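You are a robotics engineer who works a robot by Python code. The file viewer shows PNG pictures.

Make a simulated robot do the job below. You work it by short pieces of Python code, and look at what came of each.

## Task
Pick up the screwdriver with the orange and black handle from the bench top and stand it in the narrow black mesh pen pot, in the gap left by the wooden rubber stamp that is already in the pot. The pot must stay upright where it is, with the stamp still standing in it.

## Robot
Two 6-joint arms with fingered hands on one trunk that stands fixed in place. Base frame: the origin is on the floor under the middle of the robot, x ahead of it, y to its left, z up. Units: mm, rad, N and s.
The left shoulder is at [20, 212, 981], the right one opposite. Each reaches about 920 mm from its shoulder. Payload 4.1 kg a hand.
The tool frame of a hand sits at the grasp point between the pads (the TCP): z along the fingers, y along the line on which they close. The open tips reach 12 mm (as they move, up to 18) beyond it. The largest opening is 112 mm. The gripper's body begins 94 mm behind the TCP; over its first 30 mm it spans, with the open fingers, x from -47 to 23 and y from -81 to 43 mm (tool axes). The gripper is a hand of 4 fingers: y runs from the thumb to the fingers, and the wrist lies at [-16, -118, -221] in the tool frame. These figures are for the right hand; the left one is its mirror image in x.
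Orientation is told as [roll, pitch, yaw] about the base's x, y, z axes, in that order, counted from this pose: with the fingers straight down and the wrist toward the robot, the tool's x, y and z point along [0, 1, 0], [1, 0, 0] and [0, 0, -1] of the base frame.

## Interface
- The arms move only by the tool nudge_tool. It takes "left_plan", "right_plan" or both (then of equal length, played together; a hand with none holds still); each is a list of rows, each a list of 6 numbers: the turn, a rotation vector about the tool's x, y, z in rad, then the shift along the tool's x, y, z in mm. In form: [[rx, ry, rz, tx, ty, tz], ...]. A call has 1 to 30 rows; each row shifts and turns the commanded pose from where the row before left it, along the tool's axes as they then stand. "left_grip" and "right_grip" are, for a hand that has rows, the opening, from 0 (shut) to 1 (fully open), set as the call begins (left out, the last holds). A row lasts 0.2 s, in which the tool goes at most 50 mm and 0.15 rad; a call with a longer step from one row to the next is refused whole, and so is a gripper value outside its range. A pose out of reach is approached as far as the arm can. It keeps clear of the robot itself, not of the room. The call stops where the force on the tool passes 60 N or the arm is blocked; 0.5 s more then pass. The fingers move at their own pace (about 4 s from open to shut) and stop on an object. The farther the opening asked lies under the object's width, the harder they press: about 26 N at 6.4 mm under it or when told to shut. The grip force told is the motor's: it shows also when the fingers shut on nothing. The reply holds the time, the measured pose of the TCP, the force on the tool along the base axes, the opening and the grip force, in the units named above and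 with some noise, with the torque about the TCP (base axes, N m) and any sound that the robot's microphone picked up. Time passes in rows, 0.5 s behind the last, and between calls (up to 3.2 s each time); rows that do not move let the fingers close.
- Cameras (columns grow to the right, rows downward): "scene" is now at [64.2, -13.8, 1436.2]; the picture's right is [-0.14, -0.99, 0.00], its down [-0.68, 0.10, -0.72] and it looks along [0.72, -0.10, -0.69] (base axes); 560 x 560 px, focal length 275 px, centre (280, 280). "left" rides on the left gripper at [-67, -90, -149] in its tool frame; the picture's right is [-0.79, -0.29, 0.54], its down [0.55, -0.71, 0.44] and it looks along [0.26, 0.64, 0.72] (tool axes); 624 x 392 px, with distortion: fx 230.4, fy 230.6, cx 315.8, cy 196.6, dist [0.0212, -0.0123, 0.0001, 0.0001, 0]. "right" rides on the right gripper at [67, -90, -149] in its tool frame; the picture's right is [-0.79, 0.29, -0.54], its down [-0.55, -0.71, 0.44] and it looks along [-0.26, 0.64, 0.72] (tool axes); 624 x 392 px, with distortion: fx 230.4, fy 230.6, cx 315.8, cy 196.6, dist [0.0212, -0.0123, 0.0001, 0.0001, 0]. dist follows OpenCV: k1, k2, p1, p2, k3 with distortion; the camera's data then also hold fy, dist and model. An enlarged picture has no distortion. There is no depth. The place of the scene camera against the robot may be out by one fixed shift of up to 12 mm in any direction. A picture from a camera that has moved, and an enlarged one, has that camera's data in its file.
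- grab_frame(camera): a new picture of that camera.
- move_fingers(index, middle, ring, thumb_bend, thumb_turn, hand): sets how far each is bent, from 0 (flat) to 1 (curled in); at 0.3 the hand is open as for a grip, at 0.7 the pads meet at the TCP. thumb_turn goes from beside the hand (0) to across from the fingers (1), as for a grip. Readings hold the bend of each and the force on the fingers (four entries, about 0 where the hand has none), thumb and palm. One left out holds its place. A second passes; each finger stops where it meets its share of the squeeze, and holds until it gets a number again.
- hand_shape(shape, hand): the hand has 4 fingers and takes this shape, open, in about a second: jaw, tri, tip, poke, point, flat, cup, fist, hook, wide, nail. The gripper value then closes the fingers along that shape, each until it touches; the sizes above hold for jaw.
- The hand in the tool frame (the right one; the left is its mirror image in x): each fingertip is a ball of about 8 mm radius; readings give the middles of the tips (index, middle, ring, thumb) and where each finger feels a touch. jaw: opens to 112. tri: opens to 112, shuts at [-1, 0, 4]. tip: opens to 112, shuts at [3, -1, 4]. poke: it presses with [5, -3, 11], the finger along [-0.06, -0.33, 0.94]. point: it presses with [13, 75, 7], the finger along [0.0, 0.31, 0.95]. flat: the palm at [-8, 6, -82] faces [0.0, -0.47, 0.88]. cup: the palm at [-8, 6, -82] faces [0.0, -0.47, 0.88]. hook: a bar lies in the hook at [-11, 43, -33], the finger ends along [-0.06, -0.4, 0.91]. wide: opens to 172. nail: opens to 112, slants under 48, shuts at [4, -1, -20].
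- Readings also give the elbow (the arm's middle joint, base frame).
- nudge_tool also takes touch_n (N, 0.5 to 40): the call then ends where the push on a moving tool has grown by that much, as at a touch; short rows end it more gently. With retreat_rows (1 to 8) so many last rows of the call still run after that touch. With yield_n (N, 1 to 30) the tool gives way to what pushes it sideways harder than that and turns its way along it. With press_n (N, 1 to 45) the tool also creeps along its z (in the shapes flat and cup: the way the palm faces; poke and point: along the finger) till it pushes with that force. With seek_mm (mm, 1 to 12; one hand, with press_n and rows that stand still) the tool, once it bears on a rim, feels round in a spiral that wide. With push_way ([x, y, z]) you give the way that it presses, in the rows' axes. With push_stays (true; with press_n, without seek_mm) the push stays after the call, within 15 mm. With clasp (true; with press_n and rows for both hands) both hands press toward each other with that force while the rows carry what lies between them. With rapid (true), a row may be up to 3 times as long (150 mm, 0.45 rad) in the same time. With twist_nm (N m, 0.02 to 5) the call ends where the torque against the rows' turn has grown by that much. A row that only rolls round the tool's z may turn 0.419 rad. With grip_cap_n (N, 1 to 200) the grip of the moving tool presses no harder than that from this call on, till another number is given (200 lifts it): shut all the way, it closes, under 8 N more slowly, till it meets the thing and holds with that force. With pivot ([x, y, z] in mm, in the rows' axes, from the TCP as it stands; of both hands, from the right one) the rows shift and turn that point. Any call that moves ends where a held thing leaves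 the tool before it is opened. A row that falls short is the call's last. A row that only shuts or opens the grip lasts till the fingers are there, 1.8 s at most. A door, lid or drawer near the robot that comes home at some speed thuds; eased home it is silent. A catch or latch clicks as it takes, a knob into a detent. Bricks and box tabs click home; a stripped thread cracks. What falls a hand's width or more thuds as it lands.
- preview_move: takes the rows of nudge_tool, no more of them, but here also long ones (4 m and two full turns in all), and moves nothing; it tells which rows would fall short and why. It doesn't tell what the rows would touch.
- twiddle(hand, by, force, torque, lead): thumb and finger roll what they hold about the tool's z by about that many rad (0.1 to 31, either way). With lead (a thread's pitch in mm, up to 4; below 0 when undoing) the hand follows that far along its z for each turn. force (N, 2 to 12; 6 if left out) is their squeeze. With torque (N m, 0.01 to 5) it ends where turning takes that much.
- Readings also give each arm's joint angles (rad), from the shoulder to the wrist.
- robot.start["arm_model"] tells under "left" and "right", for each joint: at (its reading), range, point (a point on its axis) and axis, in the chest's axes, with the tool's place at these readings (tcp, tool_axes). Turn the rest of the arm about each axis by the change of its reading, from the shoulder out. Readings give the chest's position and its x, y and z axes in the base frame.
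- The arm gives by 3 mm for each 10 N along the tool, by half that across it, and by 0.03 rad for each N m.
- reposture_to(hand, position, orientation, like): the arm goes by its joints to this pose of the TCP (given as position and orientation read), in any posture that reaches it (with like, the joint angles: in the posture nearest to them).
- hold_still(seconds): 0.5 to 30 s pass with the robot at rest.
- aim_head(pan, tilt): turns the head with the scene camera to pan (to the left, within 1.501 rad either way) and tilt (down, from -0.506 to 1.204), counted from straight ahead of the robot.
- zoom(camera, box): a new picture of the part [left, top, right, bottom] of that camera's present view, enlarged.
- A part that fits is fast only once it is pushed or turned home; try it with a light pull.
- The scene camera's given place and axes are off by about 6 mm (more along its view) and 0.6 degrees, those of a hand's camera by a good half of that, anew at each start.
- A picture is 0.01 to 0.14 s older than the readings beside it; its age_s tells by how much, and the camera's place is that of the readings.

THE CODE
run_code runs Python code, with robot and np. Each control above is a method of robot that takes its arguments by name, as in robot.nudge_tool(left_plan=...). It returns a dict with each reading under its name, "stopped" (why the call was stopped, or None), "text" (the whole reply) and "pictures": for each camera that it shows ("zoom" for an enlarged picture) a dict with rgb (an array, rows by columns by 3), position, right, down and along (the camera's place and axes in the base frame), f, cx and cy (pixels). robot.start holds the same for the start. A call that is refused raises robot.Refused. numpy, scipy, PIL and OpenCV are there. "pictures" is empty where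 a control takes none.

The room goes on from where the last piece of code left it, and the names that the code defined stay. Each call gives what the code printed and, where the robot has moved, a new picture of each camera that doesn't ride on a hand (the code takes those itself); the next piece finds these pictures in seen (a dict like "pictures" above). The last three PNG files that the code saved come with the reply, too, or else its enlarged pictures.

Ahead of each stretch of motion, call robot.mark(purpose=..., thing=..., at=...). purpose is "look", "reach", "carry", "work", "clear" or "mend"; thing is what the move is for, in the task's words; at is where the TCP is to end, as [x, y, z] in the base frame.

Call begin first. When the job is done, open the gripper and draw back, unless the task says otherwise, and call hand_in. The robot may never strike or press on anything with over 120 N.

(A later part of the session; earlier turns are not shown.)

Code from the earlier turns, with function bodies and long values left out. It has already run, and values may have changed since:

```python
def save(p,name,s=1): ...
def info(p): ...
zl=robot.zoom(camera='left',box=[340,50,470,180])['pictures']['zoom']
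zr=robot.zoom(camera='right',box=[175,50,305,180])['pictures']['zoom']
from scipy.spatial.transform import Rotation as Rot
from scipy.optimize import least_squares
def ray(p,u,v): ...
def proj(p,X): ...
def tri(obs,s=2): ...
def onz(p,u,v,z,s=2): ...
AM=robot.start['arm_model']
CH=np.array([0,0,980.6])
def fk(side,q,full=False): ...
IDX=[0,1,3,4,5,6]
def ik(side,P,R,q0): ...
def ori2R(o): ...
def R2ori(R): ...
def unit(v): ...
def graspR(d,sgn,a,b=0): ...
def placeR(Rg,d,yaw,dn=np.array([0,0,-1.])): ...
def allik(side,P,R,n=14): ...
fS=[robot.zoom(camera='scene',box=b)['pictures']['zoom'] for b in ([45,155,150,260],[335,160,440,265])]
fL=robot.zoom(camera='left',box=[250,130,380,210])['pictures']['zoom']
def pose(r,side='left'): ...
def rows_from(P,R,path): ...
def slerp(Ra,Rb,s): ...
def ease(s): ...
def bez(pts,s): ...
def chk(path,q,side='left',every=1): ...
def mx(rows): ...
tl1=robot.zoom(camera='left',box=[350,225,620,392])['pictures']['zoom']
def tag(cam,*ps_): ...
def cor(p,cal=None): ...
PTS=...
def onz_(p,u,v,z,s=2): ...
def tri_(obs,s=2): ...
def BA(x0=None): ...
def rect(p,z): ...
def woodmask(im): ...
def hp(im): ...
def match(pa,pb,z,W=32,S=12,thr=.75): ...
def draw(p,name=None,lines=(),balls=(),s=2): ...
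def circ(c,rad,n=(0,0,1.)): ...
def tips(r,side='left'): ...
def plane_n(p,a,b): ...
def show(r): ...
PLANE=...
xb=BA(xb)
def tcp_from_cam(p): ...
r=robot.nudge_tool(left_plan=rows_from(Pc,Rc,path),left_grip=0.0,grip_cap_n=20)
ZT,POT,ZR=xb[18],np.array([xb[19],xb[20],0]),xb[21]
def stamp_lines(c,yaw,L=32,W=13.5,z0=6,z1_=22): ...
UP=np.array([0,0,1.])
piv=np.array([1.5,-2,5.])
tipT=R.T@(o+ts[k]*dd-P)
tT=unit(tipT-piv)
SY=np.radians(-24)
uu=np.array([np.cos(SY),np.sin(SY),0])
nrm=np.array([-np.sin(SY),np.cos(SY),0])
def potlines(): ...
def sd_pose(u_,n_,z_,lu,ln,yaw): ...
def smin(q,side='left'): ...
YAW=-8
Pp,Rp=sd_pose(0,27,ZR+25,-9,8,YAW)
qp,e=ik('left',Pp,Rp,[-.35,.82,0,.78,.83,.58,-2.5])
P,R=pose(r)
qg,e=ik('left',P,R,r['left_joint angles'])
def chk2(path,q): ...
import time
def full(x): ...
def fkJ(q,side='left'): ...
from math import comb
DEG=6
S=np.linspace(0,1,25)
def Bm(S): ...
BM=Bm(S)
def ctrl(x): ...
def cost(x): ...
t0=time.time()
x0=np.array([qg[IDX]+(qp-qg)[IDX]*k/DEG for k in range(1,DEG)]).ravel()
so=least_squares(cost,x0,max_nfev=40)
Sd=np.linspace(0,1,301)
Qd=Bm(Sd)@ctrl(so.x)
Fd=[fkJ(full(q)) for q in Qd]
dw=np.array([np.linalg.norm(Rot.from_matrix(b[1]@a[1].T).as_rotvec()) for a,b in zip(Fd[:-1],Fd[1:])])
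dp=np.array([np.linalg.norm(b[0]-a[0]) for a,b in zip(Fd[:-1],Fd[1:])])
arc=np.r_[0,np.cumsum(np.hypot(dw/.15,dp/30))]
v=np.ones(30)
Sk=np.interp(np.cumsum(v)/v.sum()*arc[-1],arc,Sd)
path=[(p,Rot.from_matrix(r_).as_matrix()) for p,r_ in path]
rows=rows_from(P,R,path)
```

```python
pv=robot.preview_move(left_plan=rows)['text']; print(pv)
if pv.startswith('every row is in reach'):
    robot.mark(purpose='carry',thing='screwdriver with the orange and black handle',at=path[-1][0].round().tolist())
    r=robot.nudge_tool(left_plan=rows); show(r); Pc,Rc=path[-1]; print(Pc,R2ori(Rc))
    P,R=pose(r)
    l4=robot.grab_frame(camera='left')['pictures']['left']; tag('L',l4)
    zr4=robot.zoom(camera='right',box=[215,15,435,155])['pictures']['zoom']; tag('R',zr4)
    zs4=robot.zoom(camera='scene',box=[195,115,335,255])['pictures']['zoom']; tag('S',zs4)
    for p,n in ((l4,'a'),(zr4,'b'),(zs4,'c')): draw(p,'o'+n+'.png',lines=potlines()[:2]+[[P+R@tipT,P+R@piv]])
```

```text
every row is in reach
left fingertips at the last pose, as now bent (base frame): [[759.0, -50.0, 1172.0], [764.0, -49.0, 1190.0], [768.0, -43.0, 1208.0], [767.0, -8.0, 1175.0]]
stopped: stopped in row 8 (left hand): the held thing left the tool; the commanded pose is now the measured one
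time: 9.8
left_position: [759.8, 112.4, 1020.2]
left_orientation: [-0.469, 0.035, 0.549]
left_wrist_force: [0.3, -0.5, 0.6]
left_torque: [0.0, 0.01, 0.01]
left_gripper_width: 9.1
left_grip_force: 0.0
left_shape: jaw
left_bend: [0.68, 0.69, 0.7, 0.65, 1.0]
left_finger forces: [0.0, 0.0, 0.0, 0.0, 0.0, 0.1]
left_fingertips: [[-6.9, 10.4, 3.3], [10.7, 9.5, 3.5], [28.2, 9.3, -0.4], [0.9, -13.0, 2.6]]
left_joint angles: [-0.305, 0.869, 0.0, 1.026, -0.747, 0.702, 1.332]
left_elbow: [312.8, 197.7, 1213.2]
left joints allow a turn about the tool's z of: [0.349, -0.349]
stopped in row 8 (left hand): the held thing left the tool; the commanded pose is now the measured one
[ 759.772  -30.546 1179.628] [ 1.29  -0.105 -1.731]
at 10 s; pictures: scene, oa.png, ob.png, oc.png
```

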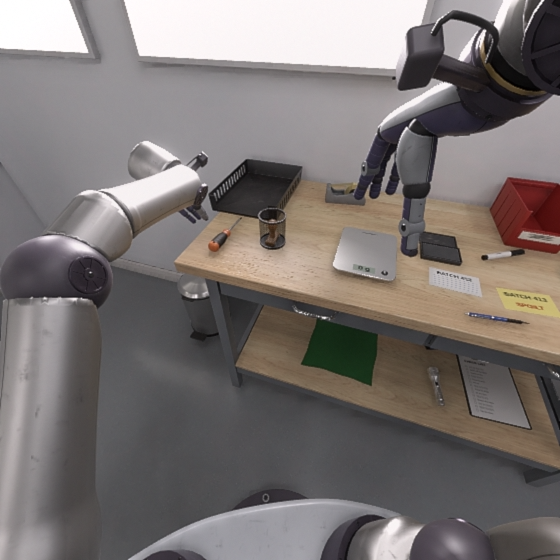

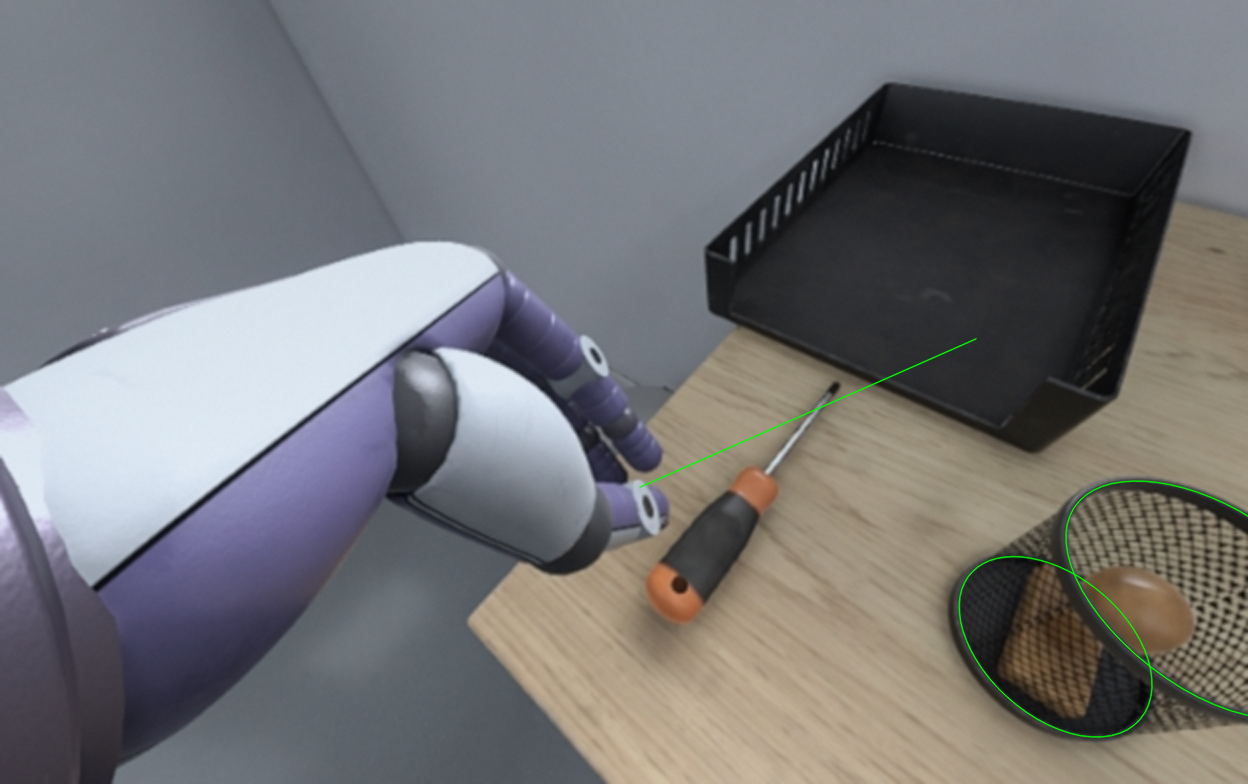

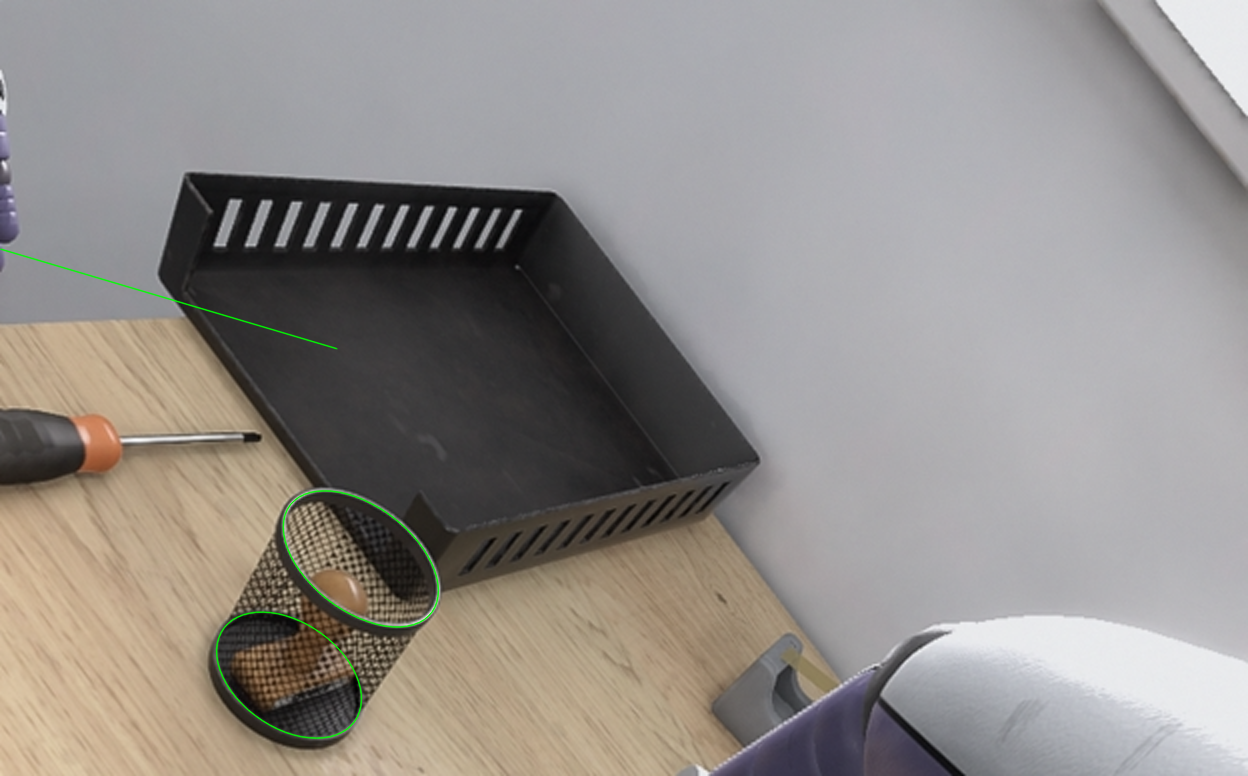

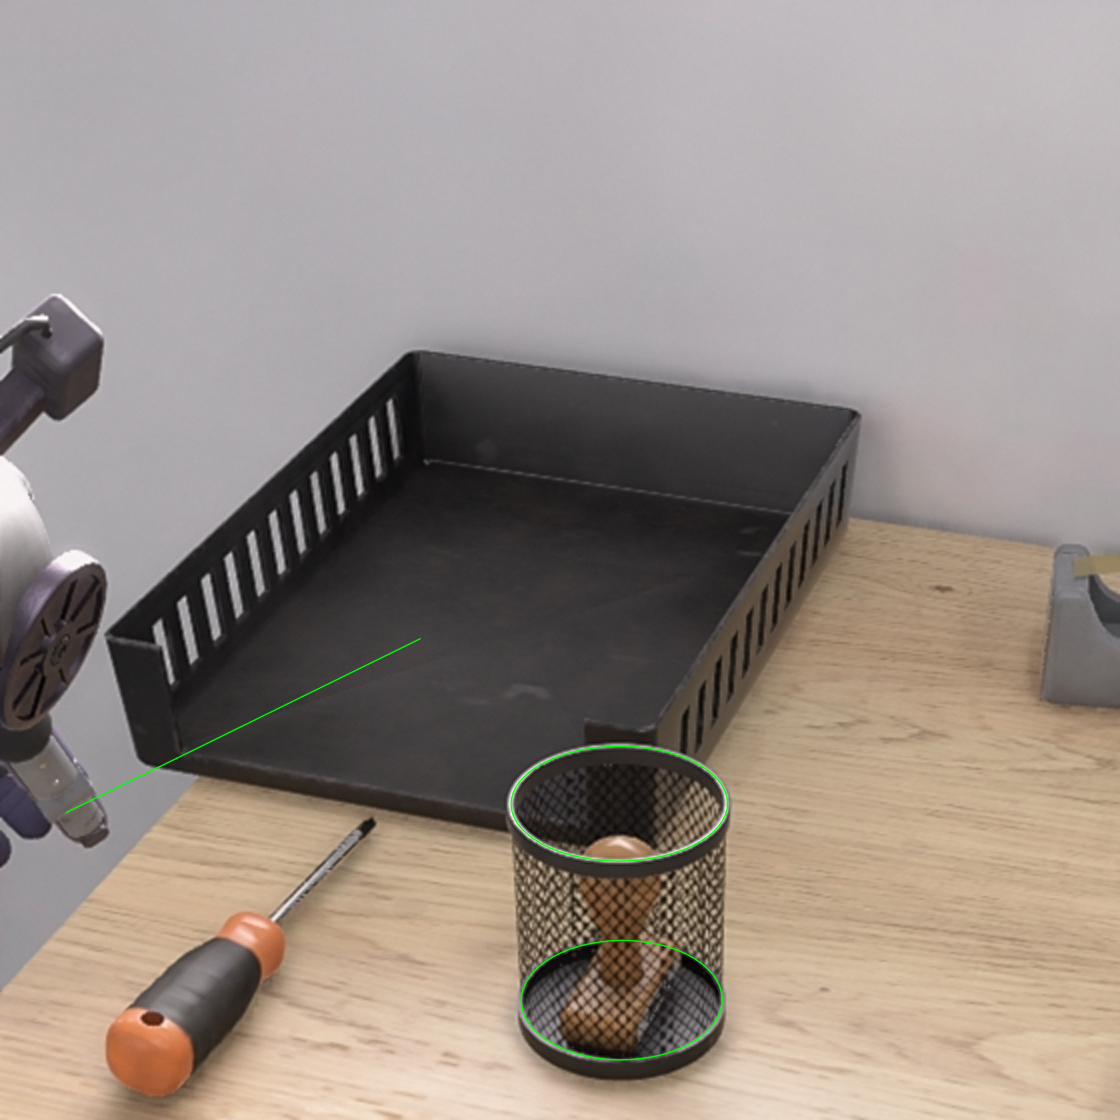

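```python
r_lost=r; Pc,Rc=pose(r)
sl5=robot.zoom(camera='left',box=[280,180,490,320])['pictures']['zoom']; tag('L',sl5)
pl5=robot.zoom(camera='left',box=[420,230,624,380])['pictures']['zoom']; tag('L',pl5)
sr5=robot.zoom(camera='right',box=[160,35,275,115])['pictures']['zoom']; tag('R',sr5)
ss5=robot.zoom(camera='scene',box=[180,190,250,260])['pictures']['zoom']; tag('S',ss5)
for p,n in ((sl5,'a'),(sr5,'b'),(ss5,'c')): draw(p,'o'+n+'.png',balls=[(t,8) for t in tips(r)])
print(tcp_from_cam(sl5)[0],tcp_from_cam(l4)[0],Pc)
```

```text
[ 759.25   113.932 1019.994] [ 759.25   113.932 1019.994] [ 759.8  112.4 1020.2]
at 10 s; pictures: oa.png, ob.png, oc.png
```

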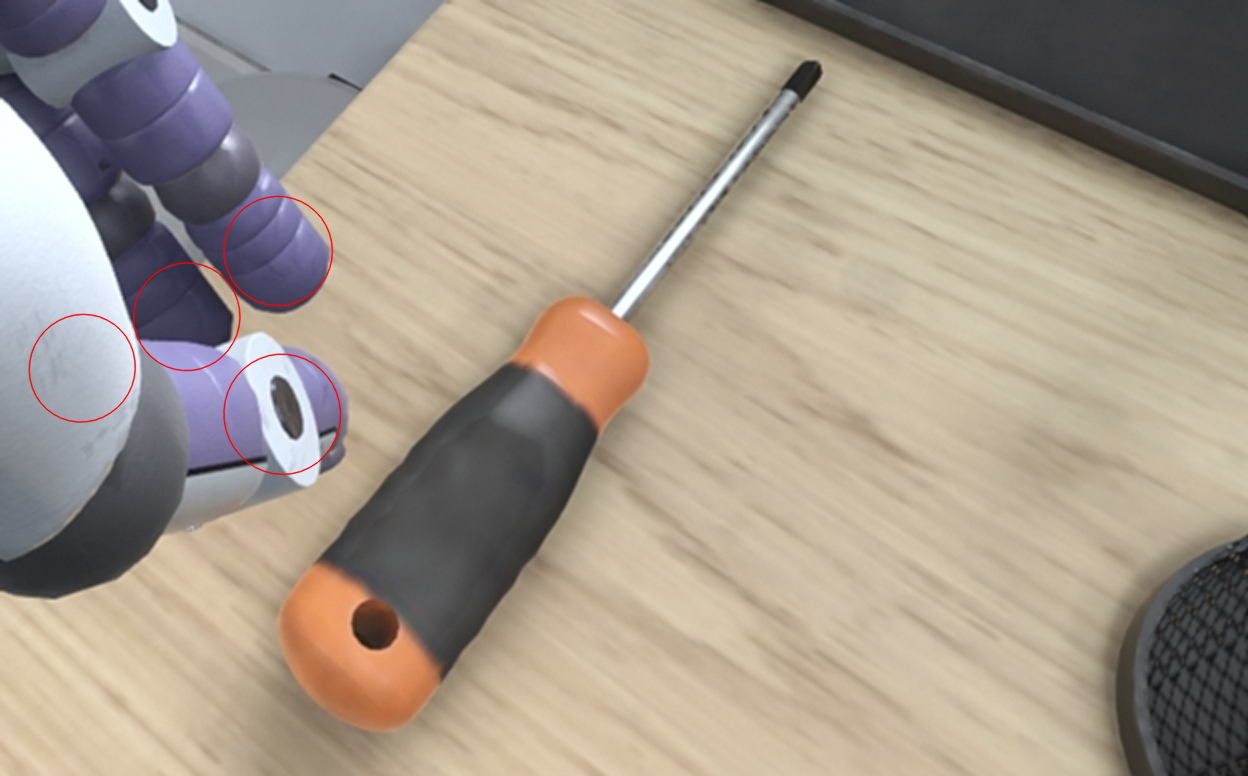

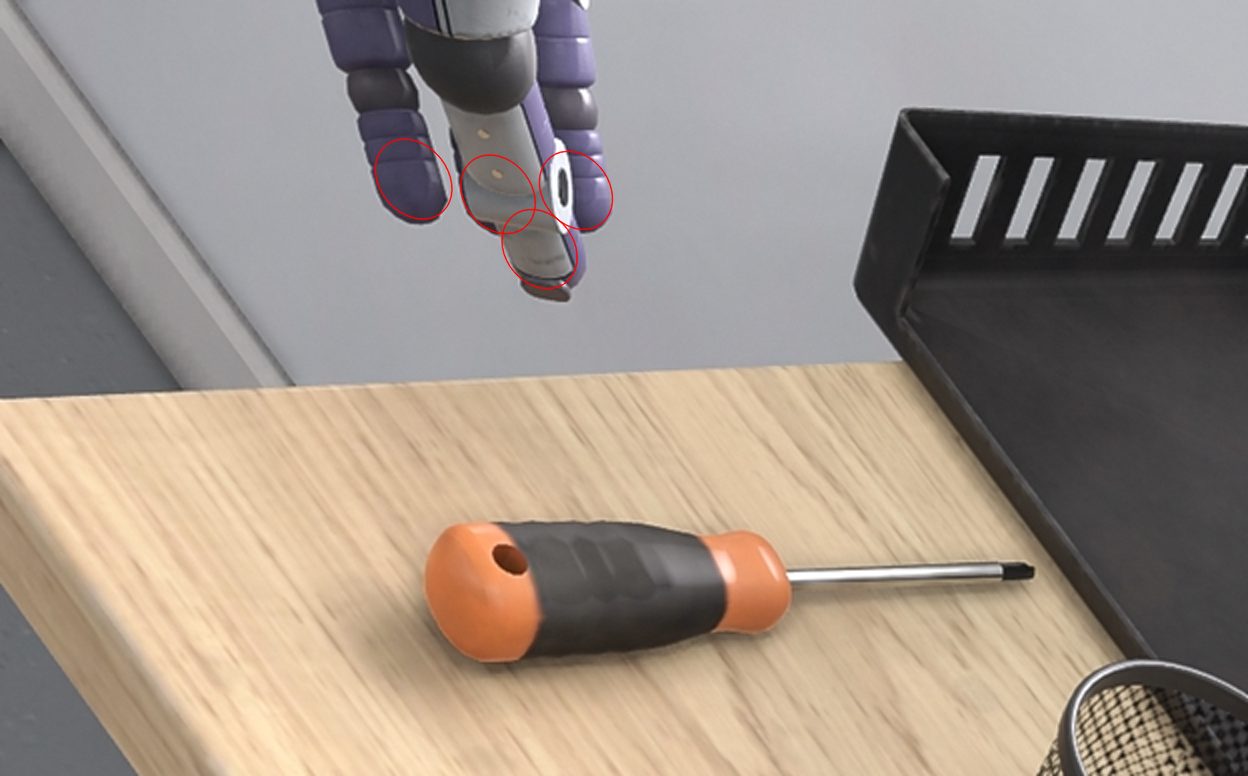

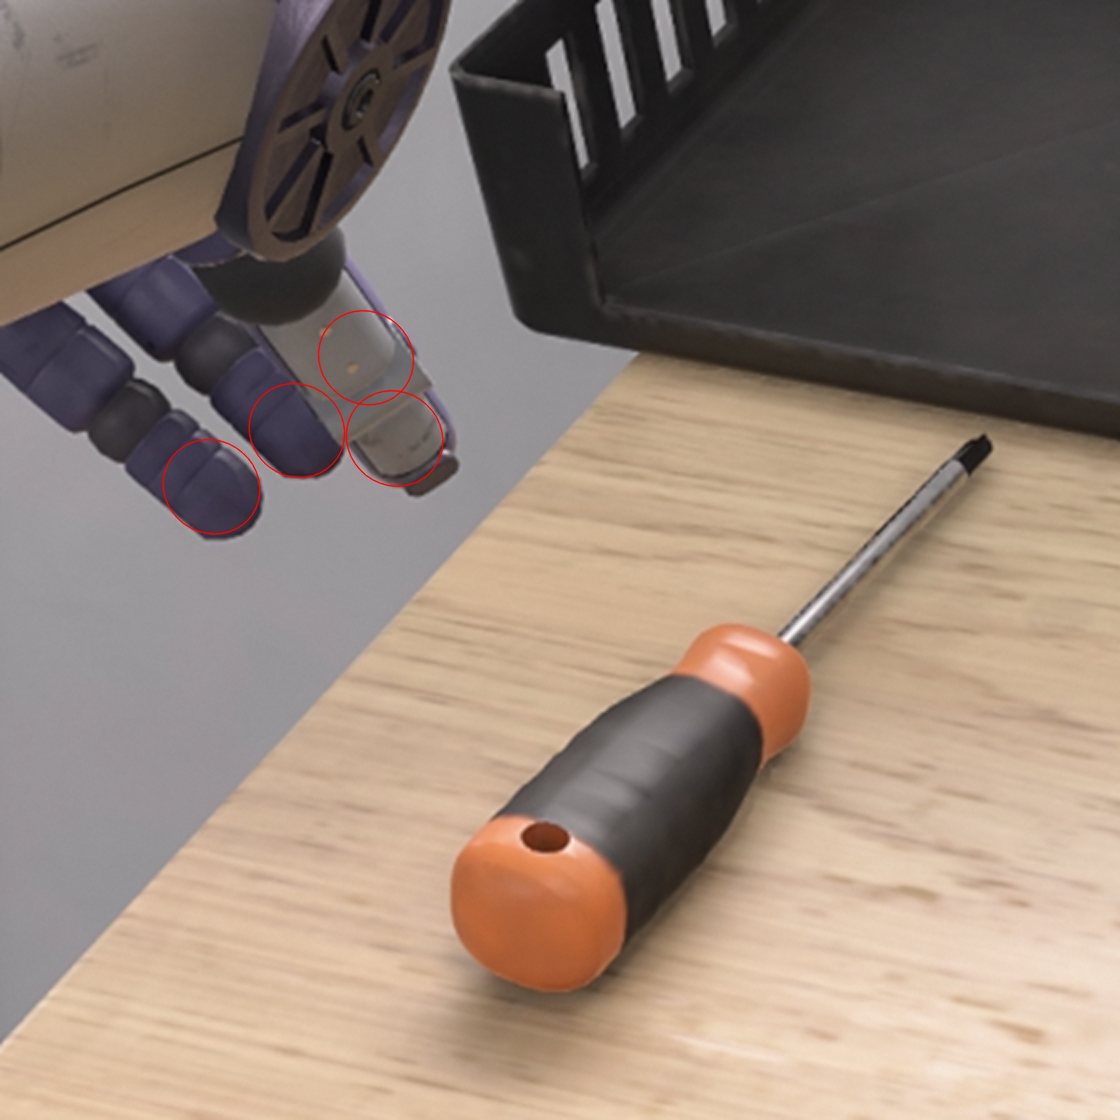

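```python
PTS['tip2']=[(sl5,815,63),(sr5,1034,571),(ss5,986,438)]
PTS['blk2']=[(sl5,792,95),(sr5,1000,572),(ss5,960,467)]
PTS['hole2']=[(sl5,375,624),(sr5,510,559),(ss5,545,837)]
Pm=(Pc+tcp_from_cam(sl5)[0])/2; tp=[Pm+Rc@np.array(t) for t in r['left_fingertips']]
t0L=tips(robot.start); t0R=tips(robot.start,'right'); k=2/1.2
KNOWN=[(sr5,410,182,tp[2],1.),(sr5,576,192,tp[0],1.),(ss5,213,490,tp[2],1.),(ss5,297,432,tp[1],1.),
 (fS[0],506*k,249*k,t0L[0],1.),(fS[0],408*k,256*k,t0L[1],1.),(fS[0],296*k,244*k,t0L[2],1.),(fS[1],154*k,221*k,t0R[0],1.),(fS[1],252*k,212*k,t0R[1],1.),(fS[1],357*k,189*k,t0R[2],1.),
 (sl5,276,255,tp[0],1.2),(fL,419*2/1.5,358*2/1.5,t0L[0],1.),(fL,292*2/1.5,454*2/1.5,t0L[1],1.)]
for pa,pb in [(sl5,tl1),(sl5,zr),(sl5,zl)]:
    m=match(pa,pb,xb[18]); print(len(m)); PLANE+=m[:8]
xb=BA(xb); ZT,POT,ZR=xb[18],np.array([xb[19],xb[20],0]),xb[21]
ns=np.array([plane_n(sl5,(815,63),(620,313)),plane_n(sr5,(1034,571),(790,577)),plane_n(ss5,(986,438),(788,640))])
ax=np.linalg.svd(ns)[2][-1]; ax*=np.sign(ax[0]); TIP=tri([(cor(p),u,v) for p,u,v in PTS['tip2']])[0]; print(ax,TIP,TIP-160*ax)
def sdl(TIP,ax): return [[TIP,TIP-205*ax]]+[circ(TIP-s*ax,rad,ax) for s,rad in [(100,3),(108,13.5),(140,16.5),(160,17),(185,16.5)]]
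draw(sl5,'oa.png',lines=sdl(TIP,ax)); draw(sr5,'ob.png',lines=sdl(TIP,ax)); draw(pl5,'oc.png',lines=potlines());
```

```text
13
7
8
[[ -2.    6.5  10.7 -10.2  -7.  -18.3]
 [  0.6   2.7   1.4  -3.1   5.1  -5.1]
 [  5.1   0.4   1.5  -0.2   4.7  -1.8]]
zt,px,py,zrim,r,zb [902.  769.2 -83.2 999.7  39.3 912.3] [0.6 0.7 0.4 0.6 0.1 0.7] rms 0.5
tip (array([914.9,  33.6, 908.1]), [0.4, 0.5, 0.3, 0.4, 1.0])
blk (array([902.8,  39.9, 908.3]), [0.3, 0.1, 0.3, 0.5, 1.0])
hole (array([745.4, 118.5, 933.2]), [0.2, 0.1, 0.1, 0.0])
lip (array([889.2, -81.7, 966.4]), [0.2, 0.2, 0.1])
lipL (array([968.5,  93.9, 968.4]), [0.7, 0.6, 0.8, 0.7])
corL (array([984.3, 117.4, 966.5]), [0.3, 0.5, 0.2, 0.3])
corR (array([ 884.3, -109.3,  962.3]), [0.5, 1.0, 0.8])
knot (array([ 779.1, -166. ,  902.4]), [0.2, 0.2, 0.0])
tip2 (array([918.6,   9.9, 907.2]), [0.5, 0.3, 0.4])
blk2 (array([905.3,  16. , 908.7]), [0.3, 0.3, 0.5])
hole2 (array([747.7,  93.5, 933.3]), [0.2, 0.1, 0.2])
[ 0.892 -0.446 -0.078] [918.6   9.9 907.2] [775.926  81.227 919.716]
at 10 s; pictures: oa.png, ob.png, oc.png
```

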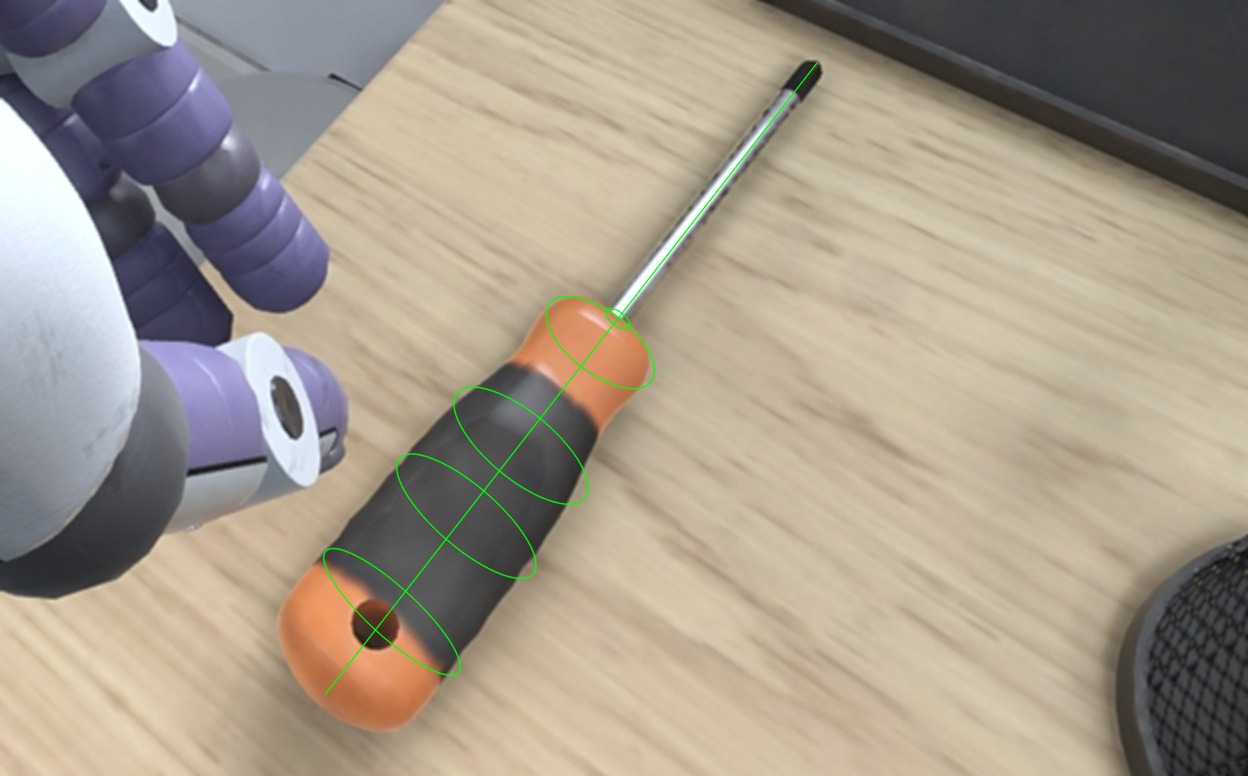

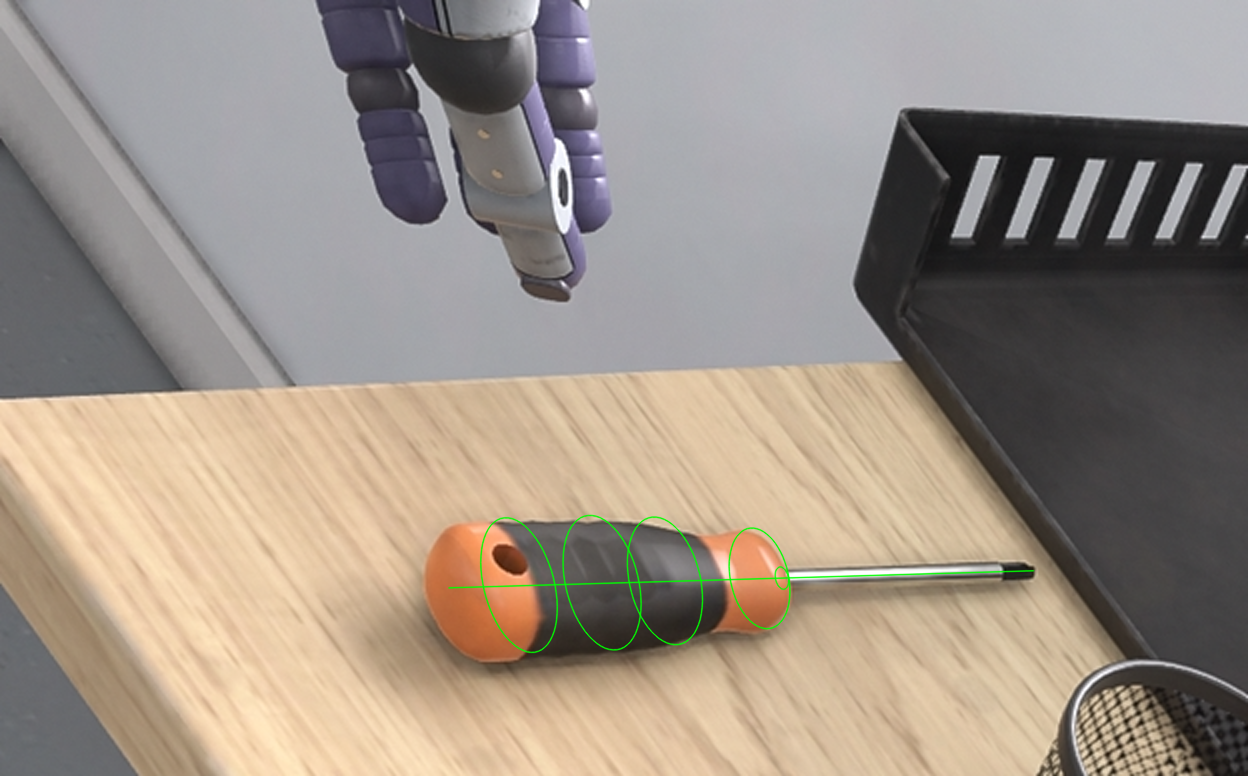

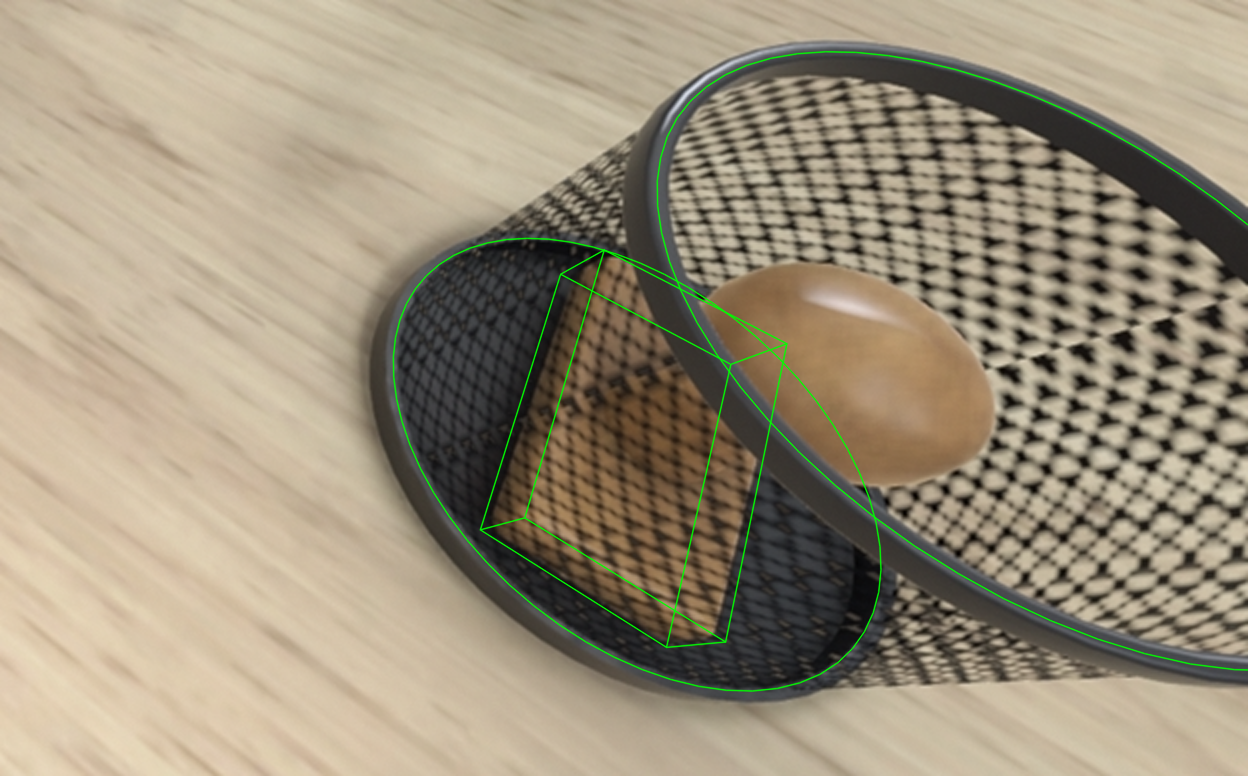

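```python
TIP=np.array([918.6,9.9,907.4]); ax=unit(TIP-np.array([775.5,80.5,918.8])); d=unit([ax[0],ax[1],0])
for a in (16,18,20):
    for b in (4,6,8):
        Rg=graspR(d,1,np.radians(a),np.radians(b)); G=TIP-162*ax
        T=np.array([[-8,22,4.3],[10.5,22,4.2],[0,-23,3.2]])@Rg.T; G[2]=ZT+7.8-T[:,2].min()
        q,e=ik('left',G,Rg,qg); print(a,b,G.round(1),q[IDX].round(2),round(e,1),round(smin(q),3),(G+T)[:,2].round(1),'axis in tool',(Rg.T@(TIP-162*ax-G)).round(1))
robot.mark(purpose='mend',thing='screwdriver with the orange and black handle',at=Pc.round().tolist())
r=robot.hand_shape(shape='tri',hand='left'); show(r)
save(robot.grab_frame(camera='left')['pictures']['left'],'l.png',2)
```

```text
16 4 [773.7  81.4 915.2] [-0.42  1.39  0.42 -1.08  1.28  1.82] 3.6 -0.0 [914.8 909.8 910.5] axis in tool [-1.   0.3 -3.6]
16 6 [773.7  81.4 915.3] [-0.43  1.4   0.42 -1.11  1.29  1.83] 2.3 -0.0 [915.7 910.7 909.8] axis in tool [-1.   0.4 -3.5]
16 8 [773.7  81.4 916.1] [-0.43  1.41  0.42 -1.15  1.29  1.85] 1.2 -0.0 [917.2 912.3 909.8] axis in tool [-0.8  0.4 -2.7]
18 4 [773.7  81.4 915.5] [-0.42  1.33  0.57 -1.11  1.22  1.92] 0.0 -0.049 [915.4 909.8 910.9] axis in tool [-1.1  0.2 -3.2]
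18 6 [773.7  81.4 915.3] [-0.42  1.31  0.64 -1.16  1.21  1.97] 0.0 -0.07 [916.  910.4 909.8] axis in tool [-1.1  0.4 -3.5]
18 8 [773.7  81.4 916. ] [-0.42  1.3   0.69 -1.21  1.21  2.02] 0.0 -0.084 [917.5 911.9 909.8] axis in tool [-0.9  0.4 -2.7]
20 4 [773.7  81.4 915.8] [-0.41  1.25  0.76 -1.16  1.15  2.05] 0.0 -0.105 [916.1 909.8 911.2] axis in tool [-1.1  0.2 -2.9]
20 6 [773.7  81.4 915.2] [-0.41  1.24  0.8  -1.21  1.14  2.09] 0.0 -0.116 [916.2 910.  909.8] axis in tool [-1.3  0.4 -3.5]
20 8 [773.7  81.4 916. ] [-0.42  1.24  0.83 -1.25  1.15  2.12] 0.0 -0.124 [917.8 911.6 909.8] axis in tool [-1.   0.4 -2.7]
stopped: None
time: 10.9
left_position: [759.8, 112.4, 1020.1]
left_orientation: [-0.467, 0.037, 0.551]
left_wrist_force: [0.2, 0.0, -0.5]
left_torque: [0.0, -0.02, 0.04]
left_gripper_width: 106.4
left_grip_force: 0.1
left_shape: tri
left_bend: [0.31, 0.33, 0.91, 0.33, 0.98]
left_finger forces: [0.0, 0.0, 0.0, 0.0, 0.0, 0.0]
left_fingertips: [[-12.4, 62.4, 4.2], [11.5, 60.3, 5.8], [27.0, -21.3, -39.7], [0.4, -61.0, 3.1]]
left_joint angles: [-0.305, 0.869, 0.0, 1.025, -0.747, 0.703, 1.333]
left_elbow: [313.1, 198.0, 1214.1]
at 11 s; pictures: scene, l.png
```

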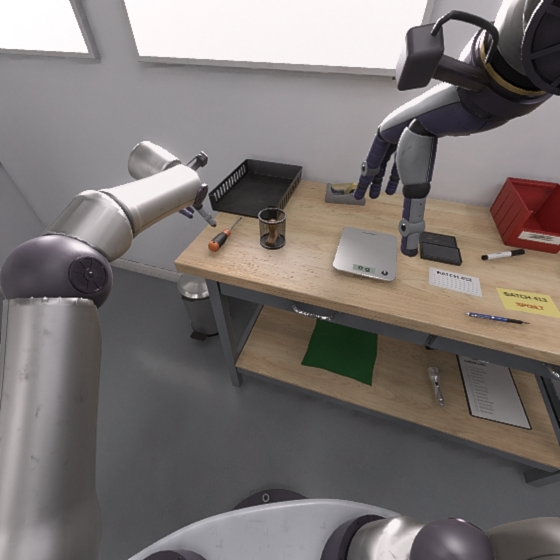

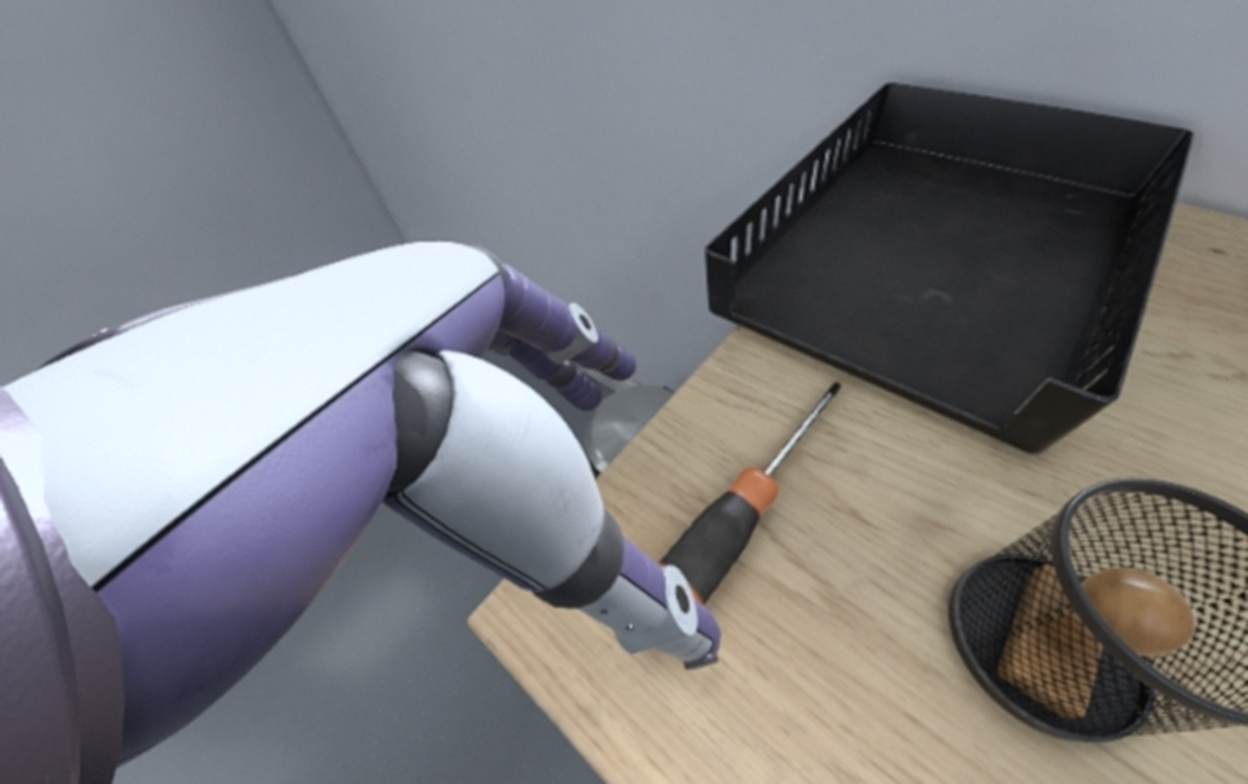

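```python
sr6=robot.zoom(camera='right',box=[160,12,260,76])['pictures']['zoom']; tag('R',sr6)
ss6=robot.zoom(camera='scene',box=[165,175,225,235])['pictures']['zoom']; tag('S',ss6)
P,R=pose(r); t_=np.array([-np.cos(.42),0,np.sin(.42)]); c_=np.array([-1.3,0,-3.5])
for p,n in ((sr6,'b'),(ss6,'c')): draw(p,'o'+n+'.png',balls=[(t,8) for t in tips(r)],lines=sdl(P+R@(c_+162*t_),R@t_)+[circ(P+R@(c_-36*t_),15,R@t_)])
```

```text
at 11 s; pictures: ob.png, oc.png
```

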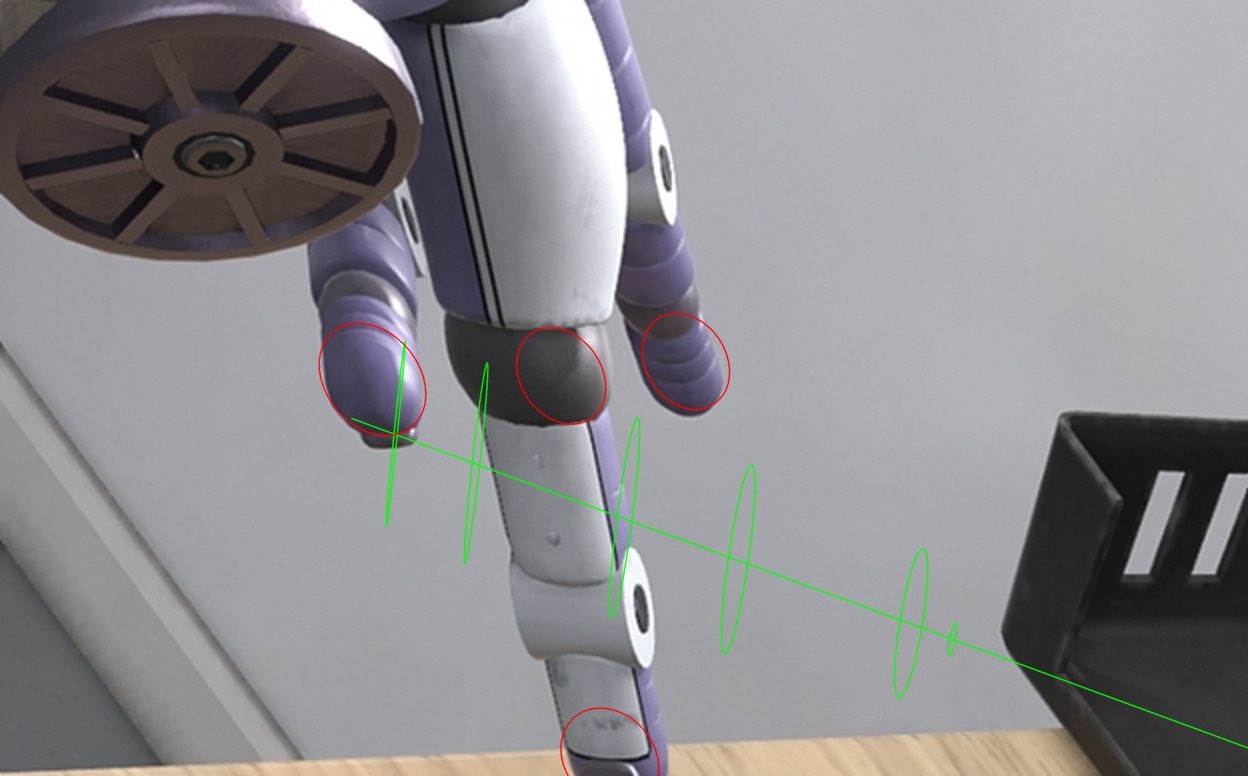

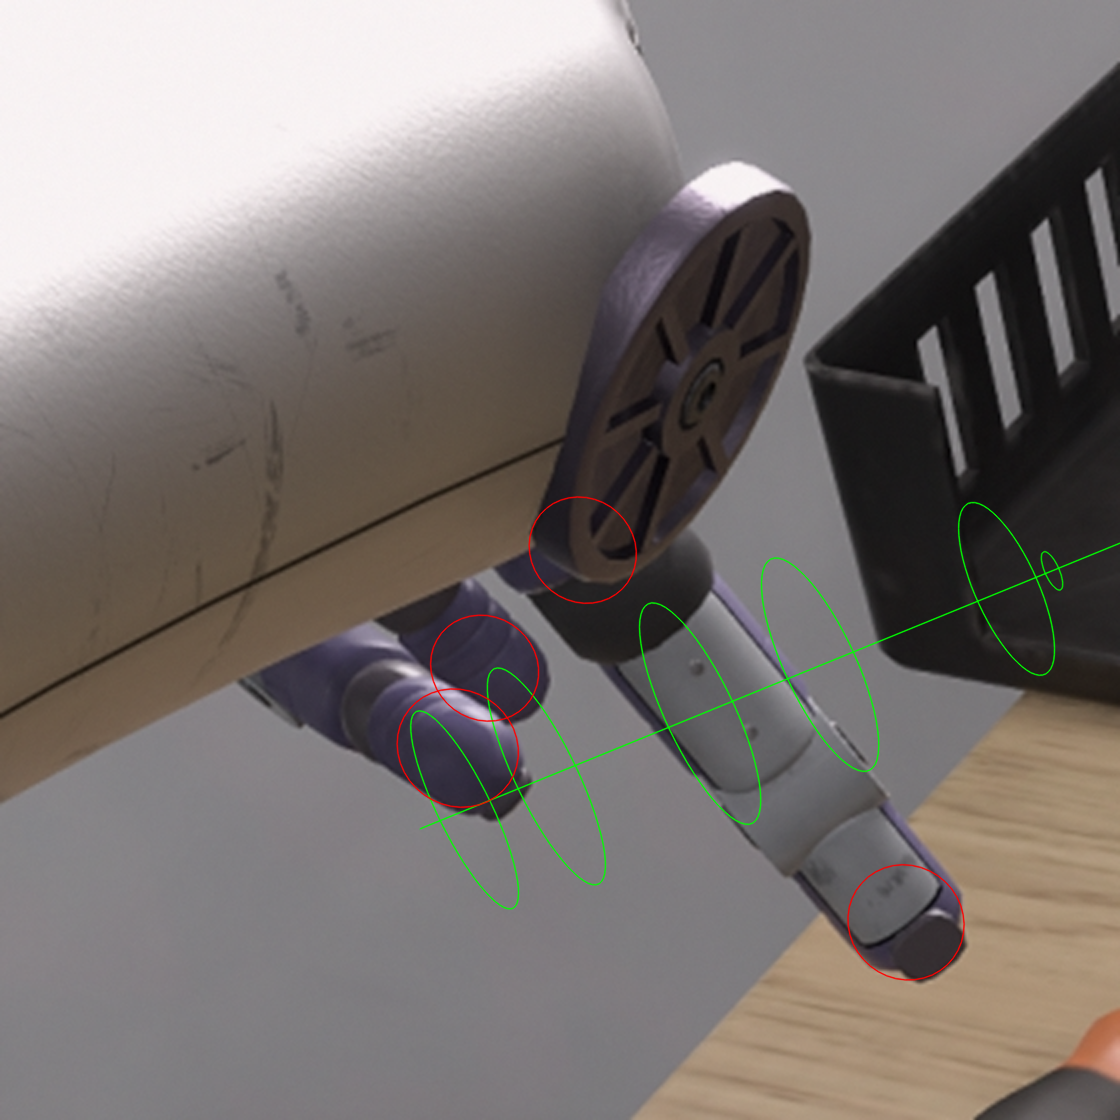

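```python
def totool(X): return (R.T@(X-P)).round(1)
X=tri([(cor(sr6),367,318),(cor(ss6),392,705)]); print('ring DIP',X,totool(X[0]))
X=tri([(cor(sr6),372,380),(cor(ss6),462,752)]); print('ring tip',X,totool(X[0]))
X=tri([(cor(sr5),378,90),(cor(ss5),127,420)]); print('ring DIP shut',X,totool(X[0]))
X=tri([(cor(sr5),572,105),(cor(sl5),207,180)]); print('index DIP shut',X,totool(X[0]))
X=tri([(cor(sr5),563,187),(cor(sl5),287,407)]); print('thumb IP cap shut',X,totool(X[0]))
X=tri([(cor(sr5),473,55),(cor(ss5),268,245),(cor(l4),560,515)]); print('thumb MP shut',X,totool(X[0]))
for s_ in (160,178):
    tT=t_; tipT=c_+s_*t_
    for yaw in (-8,0,5):
        for args in [(0,27,ZR+22,-12,8),(0,25,ZR-40,-7,8),(0,20,ZT+3,0,9)]:
            Pp,Rp=sd_pose(*args,yaw); q,e=ik('left',Pp,Rp,qp); print(s_,yaw,args[3],Pp.round(),q[IDX].round(2),round(e,1),round(smin(q),3))
```

```text
ring DIP (array([ 734.8,  148.2, 1043. ]), [0.1, 0.1]) [ 28.7  -3.4 -40. ]
ring tip (array([ 719.3,  136.9, 1044.4]), [0.3, 0.3]) [ 27.  -22.6 -39.9]
ring DIP shut (array([ 754.6,  150.4, 1021. ]), [0.1, 0.1]) [ 30.7  15.4 -17.1]
index DIP shut (array([ 772.8,  118.3, 1037.9]), [1.1, 1.1]) [ -9.8  13.5 -15.6]
thumb IP cap shut (array([ 740.9,  100.2, 1041.8]), [0.1, 0.1]) [ -9.8 -23.3 -18.4]
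thumb MP shut (array([ 722.1,  115.6, 1069.1]), [1.3, 1.3, 2.0]) [ -1.5 -32.2 -52.8]
160 -8 -12 [ 763.  -26. 1177.] [-0.34  0.81  0.81  0.93  0.51 -2.53] 0.0 -0.169
160 -8 -7 [ 774.  -33. 1117.] [-0.33  0.89  0.79  0.89  0.53 -2.49] 0.0 -0.174
160 -8 0 [ 791.  -43. 1063.] [-0.32  1.03  0.62  0.72  0.62 -2.27] 0.0 -0.165
160 0 -12 [ 763.  -25. 1177.] [-0.4   0.78  0.91  0.84  0.3  -2.4 ] 0.0 -0.121
160 0 -7 [ 774.  -32. 1117.] [-0.38  0.86  0.9   0.8   0.32 -2.36] 0.0 -0.131
160 0 0 [ 791.  -42. 1063.] [-0.38  0.98  0.77  0.58  0.41 -2.11] 0.0 -0.163
160 5 -12 [ 763.  -25. 1177.] [-0.45  0.77  0.98  0.65  0.16 -2.18] 0.0 -0.081
160 5 -7 [ 774.  -32. 1117.] [-0.43  0.84  0.96  0.63  0.18 -2.16] 0.0 -0.093
160 5 0 [ 791.  -42. 1063.] [-0.42  0.96  0.85  0.39  0.27 -1.89] 0.0 -0.136
178 -8 -12 [ 760.  -22. 1195.] [-0.36  0.8   0.78  0.86  0.52 -2.45] 0.0 -0.173
178 -8 -7 [ 773.  -30. 1135.] [-0.34  0.88  0.76  0.83  0.55 -2.42] 0.0 -0.177
178 -8 0 [ 792.  -40. 1080.] [-0.33  1.04  0.56  0.66  0.66 -2.2 ] 0.0 -0.152
178 0 -12 [ 760.  -21. 1194.] [-0.42  0.76  0.9   0.74  0.31 -2.29] 0.0 -0.13
178 0 -7 [ 773.  -29. 1135.] [-0.4   0.84  0.87  0.71  0.34 -2.26] 0.0 -0.14
178 0 0 [ 792.  -40. 1080.] [-0.39  0.98  0.72  0.51  0.44 -2.03] 0.0 -0.171
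178 5 -12 [ 760.  -21. 1194.] [-0.47  0.75  0.97  0.51  0.17 -2.04] 0.0 -0.087
178 5 -7 [ 773.  -29. 1135.] [-0.44  0.83  0.95  0.51  0.2  -2.03] 0.0 -0.101
178 5 0 [ 792.  -39. 1080.] [-0.43  0.96  0.81  0.32  0.31 -1.82] 0.0 -0.153
at 11 s; pictures: none, as the robot has not moved
```

```python
SG=165
Rg=graspR(d,1,np.radians(20),np.radians(5)); G=TIP-SG*ax; G[2]=915.3
Pc,Rc=pose(r); Pc=Pc+[-.2,.5,0]
G1=G+[0,0,7]; N=13
path=[(bez([Pc,Pc+[0,-15,-25],G1-40*Rg[:,2],G1],ease(i/N)),slerp(Rc,Rg,ease(i/(N-4)))) for i in range(1,N+1)]
rows=rows_from(Pc,Rc,path); print(G,mx(rows)); qg=chk(path,r['left_joint angles'],every=3)
robot.mark(purpose='mend',thing='screwdriver with the orange and black handle',at=G.round().tolist())
r=robot.nudge_tool(left_plan=rows,left_grip=0.45); show(r); Pc,Rc=path[-1]
if r['stopped'] is None and max(r['left_finger forces'])<1:
    P,R=pose(r); dl=G-P+[0,0,-1.5]
    path=[(Pc+dl*f,Rc) for f in (.3,.55,.7,.82,.92,1)]
    r=robot.nudge_tool(left_plan=rows_from(Pc,Rc,path),touch_n=2); show(r); Pc,Rc=path[-1]
P,R=pose(r); print(np.array(tips(r)).round(1),R.T@(TIP-SG*ax-P))
sl7=robot.zoom(camera='left',box=[270,130,560,312])['pictures']['zoom']; tag('L',sl7)
draw(sl7,'oa.png',lines=[[TIP,TIP-205*ax]],balls=[(t,8) for t in tips(r)]);
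```

```text
[771.005  82.718 915.3  ] (np.float64(0.098), np.float64(12.1))
0 [ 760.  112. 1019.] [-0.31  0.87  1.03 -0.78  0.71  1.38] 0.0 elbow [ 313.  196. 1212.]
3 [ 759.  103. 1002.] [-0.36  0.92  1.08 -1.05  0.84  1.78] 0.0 elbow [ 317.  174. 1205.]
6 [761.  92. 970.] [-0.42  1.08  0.94 -1.16  1.09  2.02] 0.0 elbow [ 335.  129. 1164.]
9 [766.  84. 937.] [-0.42  1.19  0.83 -1.18  1.16  2.07] 0.0 elbow [ 347.  109. 1130.]
12 [771.  83. 922.] [-0.42  1.22  0.81 -1.19  1.15  2.08] 0.0 elbow [ 351.  107. 1118.]
stopped: None
time: 14.0
left_position: [772.1, 82.9, 920.6]
left_orientation: [-0.351, -0.086, 1.11]
left_wrist_force: [-0.1, -0.4, -0.2]
left_torque: [0.01, -0.01, 0.0]
left_gripper_width: 50.5
left_grip_force: 0.1
left_shape: tri
left_bend: [0.52, 0.52, 0.94, 0.51, 1.0]
left_finger forces: [0.1, 0.0, 0.0, 0.0, 0.1, 0.0]
left_fingertips: [[-8.7, 33.5, 3.4], [11.0, 33.1, 4.2], [27.0, -20.9, -45.2], [0.1, -34.3, 3.3]]
left_joint angles: [-0.414, 1.225, 0.0, 0.808, -1.187, 1.141, 2.075]
left_elbow: [350.3, 109.6, 1116.5]
left joints allow a turn about the tool's z of: [1.396, 0.0]
stopped: stopped in row 6 (left hand): the force on the tool changed by as much as was asked; the commanded pose now lies on the row's line, as far along as the tool got
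time: 15.8
left_position: [770.2, 81.7, 917.2]
left_orientation: [-0.351, -0.084, 1.11]
left_wrist_force: [0.8, -0.2, 1.8]
left_torque: [-0.05, 0.05, -0.03]
left_gripper_width: 50.0
left_grip_force: 0.0
left_shape: tri
left_bend: [0.52, 0.52, 0.94, 0.54, 1.0]
left_finger forces: [0.0, 0.0, 0.1, 0.0, 1.7, 0.0]
left_fingertips: [[-8.7, 33.5, 3.4], [11.0, 33.1, 4.2], [27.0, -20.9, -45.2], [0.7, -34.1, 5.1]]
left_touch: [-, -, -, [6.0, -37.0, 13.8]]
left_joint angles: [-0.412, 1.211, 0.0, 0.85, -1.197, 1.127, 2.103]
left_elbow: [353.0, 111.1, 1122.1]
left joints allow a turn about the tool's z of: [1.396, 0.0]
stopped in row 6 (left hand): the force on the tool changed by as much as was asked; the commanded pose now lies on the row's line, as far along as the tool got
[[793.4 107.5 919.8]
 [777.2 115.8 912.3]
 [723.1  78.7 948.5]
 [756.3  51.2 909.3]] [-0.886  1.429 -1.64 ]
at 16 s; pictures: scene, oa.png
```

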